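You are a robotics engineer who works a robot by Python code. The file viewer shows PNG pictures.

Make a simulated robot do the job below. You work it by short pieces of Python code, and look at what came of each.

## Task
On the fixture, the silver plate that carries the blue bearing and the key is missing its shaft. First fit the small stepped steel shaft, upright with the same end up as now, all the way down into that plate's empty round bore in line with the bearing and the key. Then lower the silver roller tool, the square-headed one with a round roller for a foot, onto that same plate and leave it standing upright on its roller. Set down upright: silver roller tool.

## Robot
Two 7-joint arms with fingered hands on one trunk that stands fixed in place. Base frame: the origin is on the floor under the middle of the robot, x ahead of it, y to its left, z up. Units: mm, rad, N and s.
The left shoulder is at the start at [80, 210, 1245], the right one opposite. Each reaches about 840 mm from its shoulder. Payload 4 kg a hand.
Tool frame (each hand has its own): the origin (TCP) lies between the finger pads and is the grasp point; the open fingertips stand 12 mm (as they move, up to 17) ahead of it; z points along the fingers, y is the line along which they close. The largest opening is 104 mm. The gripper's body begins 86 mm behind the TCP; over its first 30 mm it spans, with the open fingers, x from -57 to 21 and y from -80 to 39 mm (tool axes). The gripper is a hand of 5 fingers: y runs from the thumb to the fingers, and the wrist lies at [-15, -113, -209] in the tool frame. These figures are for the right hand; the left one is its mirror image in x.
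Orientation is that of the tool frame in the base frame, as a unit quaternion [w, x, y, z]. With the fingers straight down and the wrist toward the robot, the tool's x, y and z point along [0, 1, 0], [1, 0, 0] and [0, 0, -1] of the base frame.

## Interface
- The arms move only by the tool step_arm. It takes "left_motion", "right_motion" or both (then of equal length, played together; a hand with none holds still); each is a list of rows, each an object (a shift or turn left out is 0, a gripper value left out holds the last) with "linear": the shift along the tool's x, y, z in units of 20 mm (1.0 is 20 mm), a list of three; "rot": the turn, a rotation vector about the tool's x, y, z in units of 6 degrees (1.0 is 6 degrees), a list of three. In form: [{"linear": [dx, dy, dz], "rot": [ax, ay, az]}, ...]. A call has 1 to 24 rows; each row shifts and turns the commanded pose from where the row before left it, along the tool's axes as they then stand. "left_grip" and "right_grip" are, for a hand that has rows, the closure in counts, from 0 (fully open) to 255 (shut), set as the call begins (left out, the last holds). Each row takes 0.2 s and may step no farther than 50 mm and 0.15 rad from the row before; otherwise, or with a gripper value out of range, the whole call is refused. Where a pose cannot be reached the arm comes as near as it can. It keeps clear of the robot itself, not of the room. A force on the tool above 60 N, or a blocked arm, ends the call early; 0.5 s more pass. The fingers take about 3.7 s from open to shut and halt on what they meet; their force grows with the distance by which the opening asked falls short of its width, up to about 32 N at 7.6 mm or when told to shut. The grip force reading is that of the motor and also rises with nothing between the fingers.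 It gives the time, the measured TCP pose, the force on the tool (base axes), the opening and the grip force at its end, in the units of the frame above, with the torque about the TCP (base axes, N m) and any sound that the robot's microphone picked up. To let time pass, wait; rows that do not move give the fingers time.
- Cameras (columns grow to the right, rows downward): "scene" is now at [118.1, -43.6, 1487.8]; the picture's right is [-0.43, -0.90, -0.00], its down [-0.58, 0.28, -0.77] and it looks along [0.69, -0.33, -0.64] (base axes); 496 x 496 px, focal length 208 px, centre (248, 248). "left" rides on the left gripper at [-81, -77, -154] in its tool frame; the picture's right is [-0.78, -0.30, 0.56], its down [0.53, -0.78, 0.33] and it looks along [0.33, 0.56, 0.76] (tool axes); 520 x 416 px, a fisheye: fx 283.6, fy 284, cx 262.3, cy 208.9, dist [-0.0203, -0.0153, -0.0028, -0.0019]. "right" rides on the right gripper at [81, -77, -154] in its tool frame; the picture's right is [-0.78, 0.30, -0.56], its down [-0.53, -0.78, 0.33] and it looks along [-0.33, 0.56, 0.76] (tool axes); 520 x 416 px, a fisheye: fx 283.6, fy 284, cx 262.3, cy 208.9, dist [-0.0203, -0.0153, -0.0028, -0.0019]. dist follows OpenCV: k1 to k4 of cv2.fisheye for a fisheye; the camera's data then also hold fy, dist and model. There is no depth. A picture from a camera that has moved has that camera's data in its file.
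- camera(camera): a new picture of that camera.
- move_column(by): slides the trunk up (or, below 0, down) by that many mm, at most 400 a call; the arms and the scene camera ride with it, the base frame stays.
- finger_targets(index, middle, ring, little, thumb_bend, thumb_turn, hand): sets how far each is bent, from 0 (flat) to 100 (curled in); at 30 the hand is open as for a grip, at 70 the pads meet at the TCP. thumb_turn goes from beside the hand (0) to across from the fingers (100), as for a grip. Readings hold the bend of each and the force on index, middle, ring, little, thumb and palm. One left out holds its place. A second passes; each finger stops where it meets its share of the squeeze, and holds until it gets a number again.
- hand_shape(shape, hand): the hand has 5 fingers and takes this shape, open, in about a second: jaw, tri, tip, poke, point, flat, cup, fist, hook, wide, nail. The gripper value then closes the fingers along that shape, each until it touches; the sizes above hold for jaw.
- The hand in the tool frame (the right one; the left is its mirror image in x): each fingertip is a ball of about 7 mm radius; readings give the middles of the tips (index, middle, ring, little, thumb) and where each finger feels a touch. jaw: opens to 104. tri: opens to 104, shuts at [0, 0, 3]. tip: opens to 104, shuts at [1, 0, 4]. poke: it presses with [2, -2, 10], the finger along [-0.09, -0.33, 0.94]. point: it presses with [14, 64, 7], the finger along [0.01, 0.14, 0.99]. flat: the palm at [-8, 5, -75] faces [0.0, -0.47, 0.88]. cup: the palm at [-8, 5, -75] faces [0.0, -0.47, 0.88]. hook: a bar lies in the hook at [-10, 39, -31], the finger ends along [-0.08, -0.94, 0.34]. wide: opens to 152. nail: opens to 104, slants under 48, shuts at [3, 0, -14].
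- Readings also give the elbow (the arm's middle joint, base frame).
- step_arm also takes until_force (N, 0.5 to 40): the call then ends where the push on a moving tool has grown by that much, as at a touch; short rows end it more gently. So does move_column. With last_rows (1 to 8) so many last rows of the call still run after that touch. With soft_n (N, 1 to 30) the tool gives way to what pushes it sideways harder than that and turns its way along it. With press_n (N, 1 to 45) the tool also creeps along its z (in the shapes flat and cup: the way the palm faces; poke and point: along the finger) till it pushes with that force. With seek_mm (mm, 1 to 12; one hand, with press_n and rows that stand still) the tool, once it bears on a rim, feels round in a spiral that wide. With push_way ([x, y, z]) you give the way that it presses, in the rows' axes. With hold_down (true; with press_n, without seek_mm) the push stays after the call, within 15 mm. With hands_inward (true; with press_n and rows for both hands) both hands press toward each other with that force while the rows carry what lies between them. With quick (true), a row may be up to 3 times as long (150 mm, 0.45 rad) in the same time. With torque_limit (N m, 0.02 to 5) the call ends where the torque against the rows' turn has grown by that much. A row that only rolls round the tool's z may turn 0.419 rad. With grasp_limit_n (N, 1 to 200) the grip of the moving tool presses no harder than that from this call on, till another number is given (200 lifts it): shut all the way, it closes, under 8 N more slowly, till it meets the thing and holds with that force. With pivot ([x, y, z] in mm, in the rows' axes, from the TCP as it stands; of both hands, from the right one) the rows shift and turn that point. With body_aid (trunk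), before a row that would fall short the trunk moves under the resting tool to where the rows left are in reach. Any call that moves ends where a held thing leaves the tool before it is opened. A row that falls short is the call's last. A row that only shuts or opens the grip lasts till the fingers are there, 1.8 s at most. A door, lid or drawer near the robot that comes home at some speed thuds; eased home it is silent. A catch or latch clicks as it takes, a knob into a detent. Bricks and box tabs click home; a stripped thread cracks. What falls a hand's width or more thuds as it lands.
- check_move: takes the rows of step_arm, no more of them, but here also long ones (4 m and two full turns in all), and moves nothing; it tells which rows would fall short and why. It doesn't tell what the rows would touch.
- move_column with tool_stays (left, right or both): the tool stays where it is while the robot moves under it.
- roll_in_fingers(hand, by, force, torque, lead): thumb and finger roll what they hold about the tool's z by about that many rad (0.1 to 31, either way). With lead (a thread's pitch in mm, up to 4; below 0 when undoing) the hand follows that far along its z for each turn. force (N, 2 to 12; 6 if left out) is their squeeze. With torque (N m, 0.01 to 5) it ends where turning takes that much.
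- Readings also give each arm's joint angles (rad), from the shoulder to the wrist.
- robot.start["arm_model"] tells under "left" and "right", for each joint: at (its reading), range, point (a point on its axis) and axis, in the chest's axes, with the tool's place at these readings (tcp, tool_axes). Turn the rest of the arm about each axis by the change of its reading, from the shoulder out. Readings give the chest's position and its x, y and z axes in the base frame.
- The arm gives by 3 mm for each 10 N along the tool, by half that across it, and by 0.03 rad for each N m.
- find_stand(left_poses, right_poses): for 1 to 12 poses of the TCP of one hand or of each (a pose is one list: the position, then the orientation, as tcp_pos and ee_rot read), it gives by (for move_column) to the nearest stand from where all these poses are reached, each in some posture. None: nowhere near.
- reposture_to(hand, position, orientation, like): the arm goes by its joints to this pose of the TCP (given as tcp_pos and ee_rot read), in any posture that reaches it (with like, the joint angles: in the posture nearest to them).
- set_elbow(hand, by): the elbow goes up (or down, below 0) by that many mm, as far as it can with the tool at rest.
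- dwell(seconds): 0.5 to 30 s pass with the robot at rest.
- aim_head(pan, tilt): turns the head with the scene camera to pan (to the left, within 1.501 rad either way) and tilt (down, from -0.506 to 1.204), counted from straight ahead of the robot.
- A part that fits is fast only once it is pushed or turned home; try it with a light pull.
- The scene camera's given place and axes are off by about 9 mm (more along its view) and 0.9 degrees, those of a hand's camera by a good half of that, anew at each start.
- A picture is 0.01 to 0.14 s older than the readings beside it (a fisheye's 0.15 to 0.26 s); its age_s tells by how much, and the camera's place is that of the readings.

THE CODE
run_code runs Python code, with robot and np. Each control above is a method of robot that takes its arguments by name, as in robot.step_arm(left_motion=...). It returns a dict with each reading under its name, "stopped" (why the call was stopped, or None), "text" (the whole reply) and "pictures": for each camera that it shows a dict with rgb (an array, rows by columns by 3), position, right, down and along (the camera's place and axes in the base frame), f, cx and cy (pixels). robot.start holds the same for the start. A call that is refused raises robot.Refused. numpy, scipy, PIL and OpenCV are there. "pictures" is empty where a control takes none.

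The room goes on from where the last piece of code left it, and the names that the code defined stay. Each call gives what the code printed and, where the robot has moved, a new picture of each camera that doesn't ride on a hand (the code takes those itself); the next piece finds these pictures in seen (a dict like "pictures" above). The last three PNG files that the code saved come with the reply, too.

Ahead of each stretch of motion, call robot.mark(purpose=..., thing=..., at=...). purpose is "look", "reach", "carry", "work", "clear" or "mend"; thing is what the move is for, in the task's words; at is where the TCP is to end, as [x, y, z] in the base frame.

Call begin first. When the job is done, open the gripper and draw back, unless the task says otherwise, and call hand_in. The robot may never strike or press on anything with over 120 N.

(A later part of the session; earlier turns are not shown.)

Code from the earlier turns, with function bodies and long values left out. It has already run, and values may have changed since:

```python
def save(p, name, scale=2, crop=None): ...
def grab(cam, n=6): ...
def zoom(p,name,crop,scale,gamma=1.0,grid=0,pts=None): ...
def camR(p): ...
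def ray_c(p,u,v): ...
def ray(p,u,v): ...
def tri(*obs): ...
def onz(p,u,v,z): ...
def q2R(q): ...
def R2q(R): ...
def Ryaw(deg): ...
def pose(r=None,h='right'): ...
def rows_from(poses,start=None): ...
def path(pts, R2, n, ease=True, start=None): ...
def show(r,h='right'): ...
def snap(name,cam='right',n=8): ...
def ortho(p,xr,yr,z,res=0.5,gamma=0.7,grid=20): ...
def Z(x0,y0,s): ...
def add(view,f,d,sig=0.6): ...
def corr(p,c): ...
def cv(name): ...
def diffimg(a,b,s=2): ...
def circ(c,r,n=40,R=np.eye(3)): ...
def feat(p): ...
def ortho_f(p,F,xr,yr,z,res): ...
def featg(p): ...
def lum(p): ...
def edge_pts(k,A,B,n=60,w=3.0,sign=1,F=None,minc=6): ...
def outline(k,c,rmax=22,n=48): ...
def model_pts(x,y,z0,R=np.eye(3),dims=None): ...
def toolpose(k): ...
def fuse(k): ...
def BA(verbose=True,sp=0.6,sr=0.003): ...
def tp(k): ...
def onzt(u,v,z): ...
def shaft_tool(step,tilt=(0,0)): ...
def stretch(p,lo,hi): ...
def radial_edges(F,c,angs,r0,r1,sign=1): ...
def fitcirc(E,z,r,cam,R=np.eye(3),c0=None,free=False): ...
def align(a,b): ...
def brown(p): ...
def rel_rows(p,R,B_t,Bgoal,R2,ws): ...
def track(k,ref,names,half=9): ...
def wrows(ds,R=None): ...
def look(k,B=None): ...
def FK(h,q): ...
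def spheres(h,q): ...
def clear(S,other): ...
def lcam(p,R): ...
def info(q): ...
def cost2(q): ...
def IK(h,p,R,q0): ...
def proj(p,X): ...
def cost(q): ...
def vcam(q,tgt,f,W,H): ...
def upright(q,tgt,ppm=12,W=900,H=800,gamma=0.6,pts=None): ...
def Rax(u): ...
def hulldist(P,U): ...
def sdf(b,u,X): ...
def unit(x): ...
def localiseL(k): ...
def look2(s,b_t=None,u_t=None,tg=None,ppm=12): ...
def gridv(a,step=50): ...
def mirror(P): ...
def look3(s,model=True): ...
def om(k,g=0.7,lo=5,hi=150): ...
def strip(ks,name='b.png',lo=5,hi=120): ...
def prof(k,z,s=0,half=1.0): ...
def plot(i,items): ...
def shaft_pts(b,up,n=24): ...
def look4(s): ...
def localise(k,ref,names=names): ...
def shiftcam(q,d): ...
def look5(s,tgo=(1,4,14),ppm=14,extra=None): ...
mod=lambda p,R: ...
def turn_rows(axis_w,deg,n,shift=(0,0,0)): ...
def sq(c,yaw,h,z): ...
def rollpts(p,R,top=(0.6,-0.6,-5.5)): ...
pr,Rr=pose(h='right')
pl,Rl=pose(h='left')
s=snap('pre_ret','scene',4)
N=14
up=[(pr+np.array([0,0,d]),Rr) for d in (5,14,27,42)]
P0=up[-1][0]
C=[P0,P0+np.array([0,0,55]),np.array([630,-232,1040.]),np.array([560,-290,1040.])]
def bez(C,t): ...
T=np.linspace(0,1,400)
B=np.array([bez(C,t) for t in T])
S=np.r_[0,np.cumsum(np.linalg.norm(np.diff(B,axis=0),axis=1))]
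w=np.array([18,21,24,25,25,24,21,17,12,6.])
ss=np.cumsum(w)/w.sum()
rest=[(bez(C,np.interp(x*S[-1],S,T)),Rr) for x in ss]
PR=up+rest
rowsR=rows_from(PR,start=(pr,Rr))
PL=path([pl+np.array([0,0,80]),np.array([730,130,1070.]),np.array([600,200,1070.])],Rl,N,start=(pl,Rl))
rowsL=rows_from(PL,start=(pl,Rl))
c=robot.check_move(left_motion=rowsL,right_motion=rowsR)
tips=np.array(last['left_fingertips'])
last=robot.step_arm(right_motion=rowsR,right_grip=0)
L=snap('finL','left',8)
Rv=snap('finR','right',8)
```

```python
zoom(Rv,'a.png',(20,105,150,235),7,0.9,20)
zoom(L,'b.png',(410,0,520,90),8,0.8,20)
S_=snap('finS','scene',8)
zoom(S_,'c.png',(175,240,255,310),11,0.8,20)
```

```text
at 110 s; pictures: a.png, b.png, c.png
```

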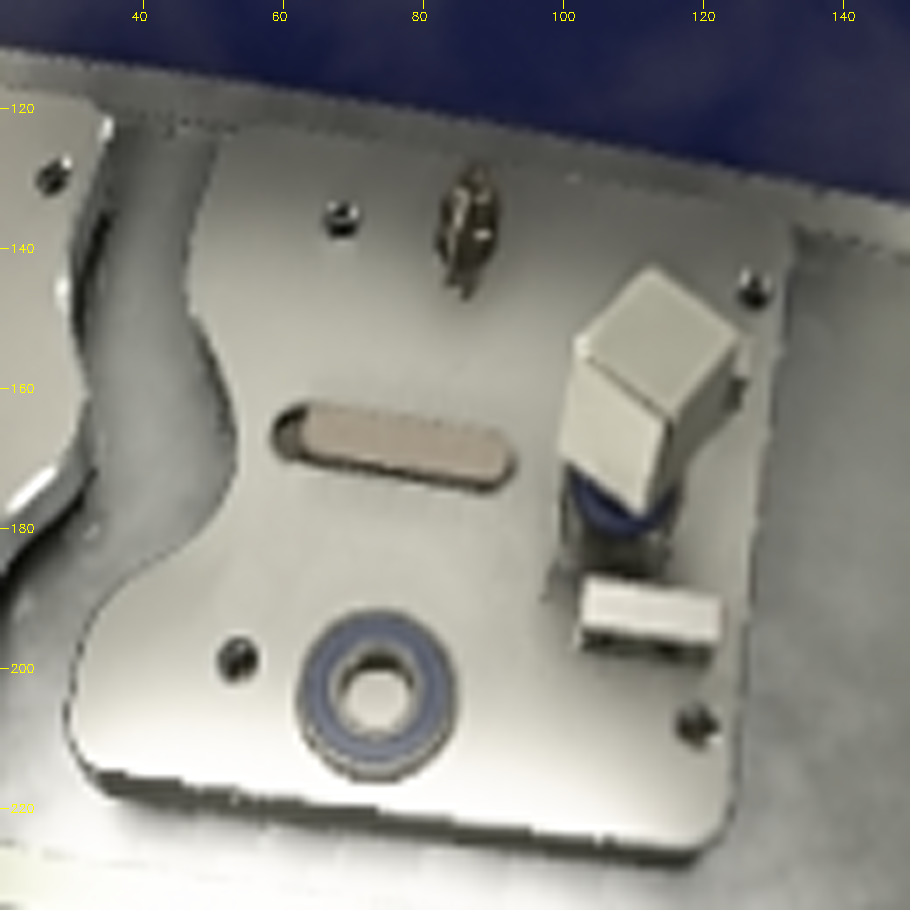

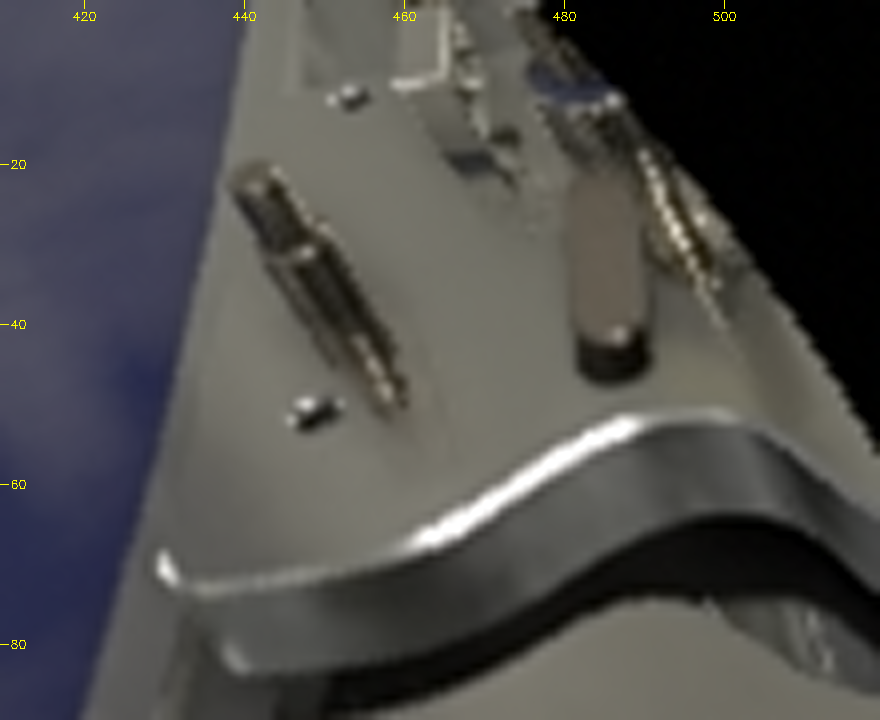

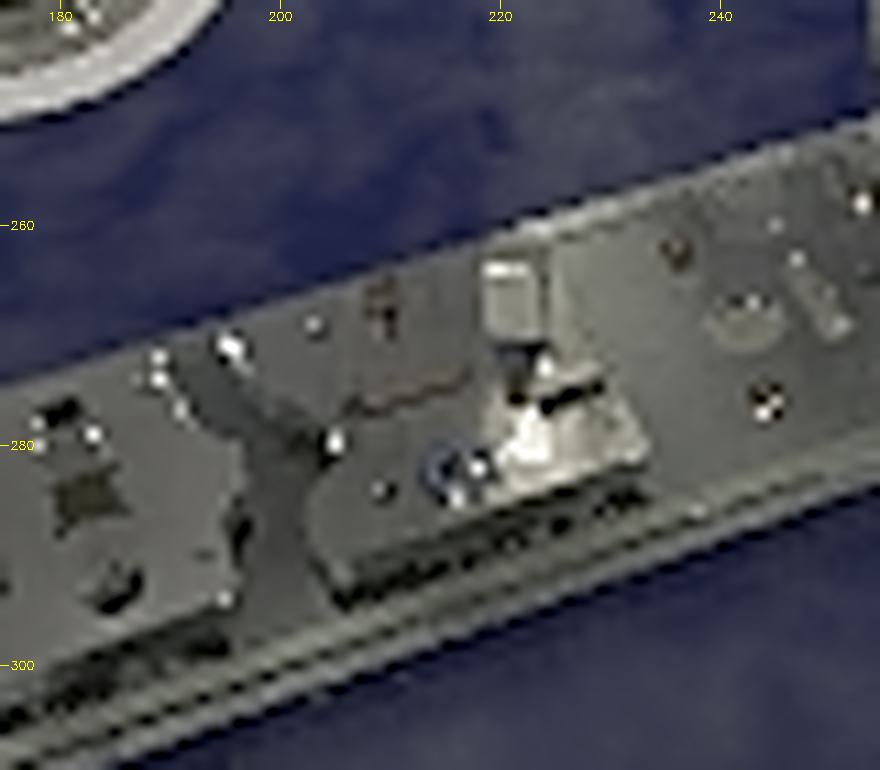

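```python
pl,Rl=pose(h='left')
PL=path([pl+np.array([0,0,80]),np.array([730,130,1070.]),np.array([600,200,1070.])],Rl,12,start=(pl,Rl))
rowsL=rows_from(PL,start=(pl,Rl))
c=robot.check_move(left_motion=rowsL); print(c['text'][:200])
robot.mark(purpose='clear',thing='silver plate',at=[600,200,1070])
last=robot.step_arm(left_motion=rowsL); show(last,'left')
Rv=snap('finR2','right',6); zoom(Rv,'a.png',(0,90,260,280),4,0.9,50)
```

```text
every row is in reach
left fingertips at the last pose, as now bent (base frame): [[639.0, 161.0, 1084.0], [650.0, 174.0, 1087.0], [658.0, 187.0, 1094.0], [657.0, 202.0, 1114.0], [556.0, 235.0, 1047.0
stopped None t 112.6
  left_tcp_pos [598.1, 200.8, 1068.6]
  left_ee_rot [0.108, 0.875, 0.439, 0.169]
  left_ft_force [-0.4, 0.5, 0.2]
  left_wrist_torque [0.05, 0.01, -0.02]
  left_grip_width 103.8
  left_grasp_force 0.0
  left_shape jaw
  left_bend [30.0, 30.0, 30.0, 30.0, 30.0, 97.0]
  left_finger forces [0.0, 0.0, 0.0, 0.1, 0.0, 0.1]
  left_fingertips [[-6.0, 58.2, 3.3], [11.1, 58.3, 3.6], [28.3, 60.6, 0.3], [43.3, 56.8, -19.7], [-0.4, -58.4, 2.2]]
  left_joint angles [0.037, 0.686, 0.239, 1.696, 0.478, -1.55, -0.801]
  left_elbow [253.4, 211.9, 1001.9]
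  left joints allow a turn about the tool's z of [2.793, -4.014]
  chest position [2.6, -0.1, 1244.5]
at 113 s; pictures: scene, a.png
```

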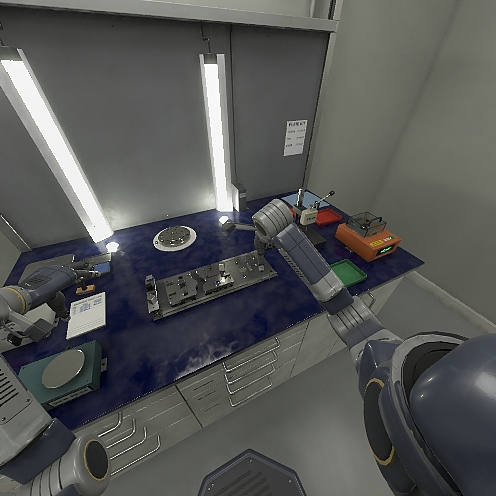

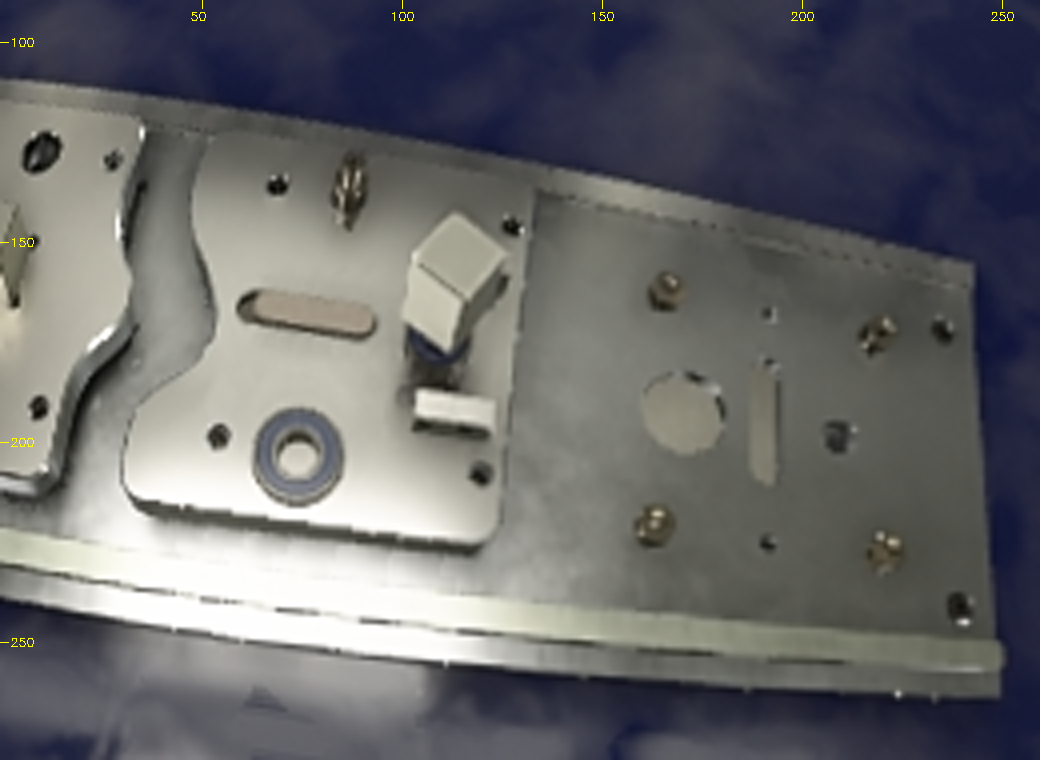

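Request:
hand_in()

```text
Handed in.
```

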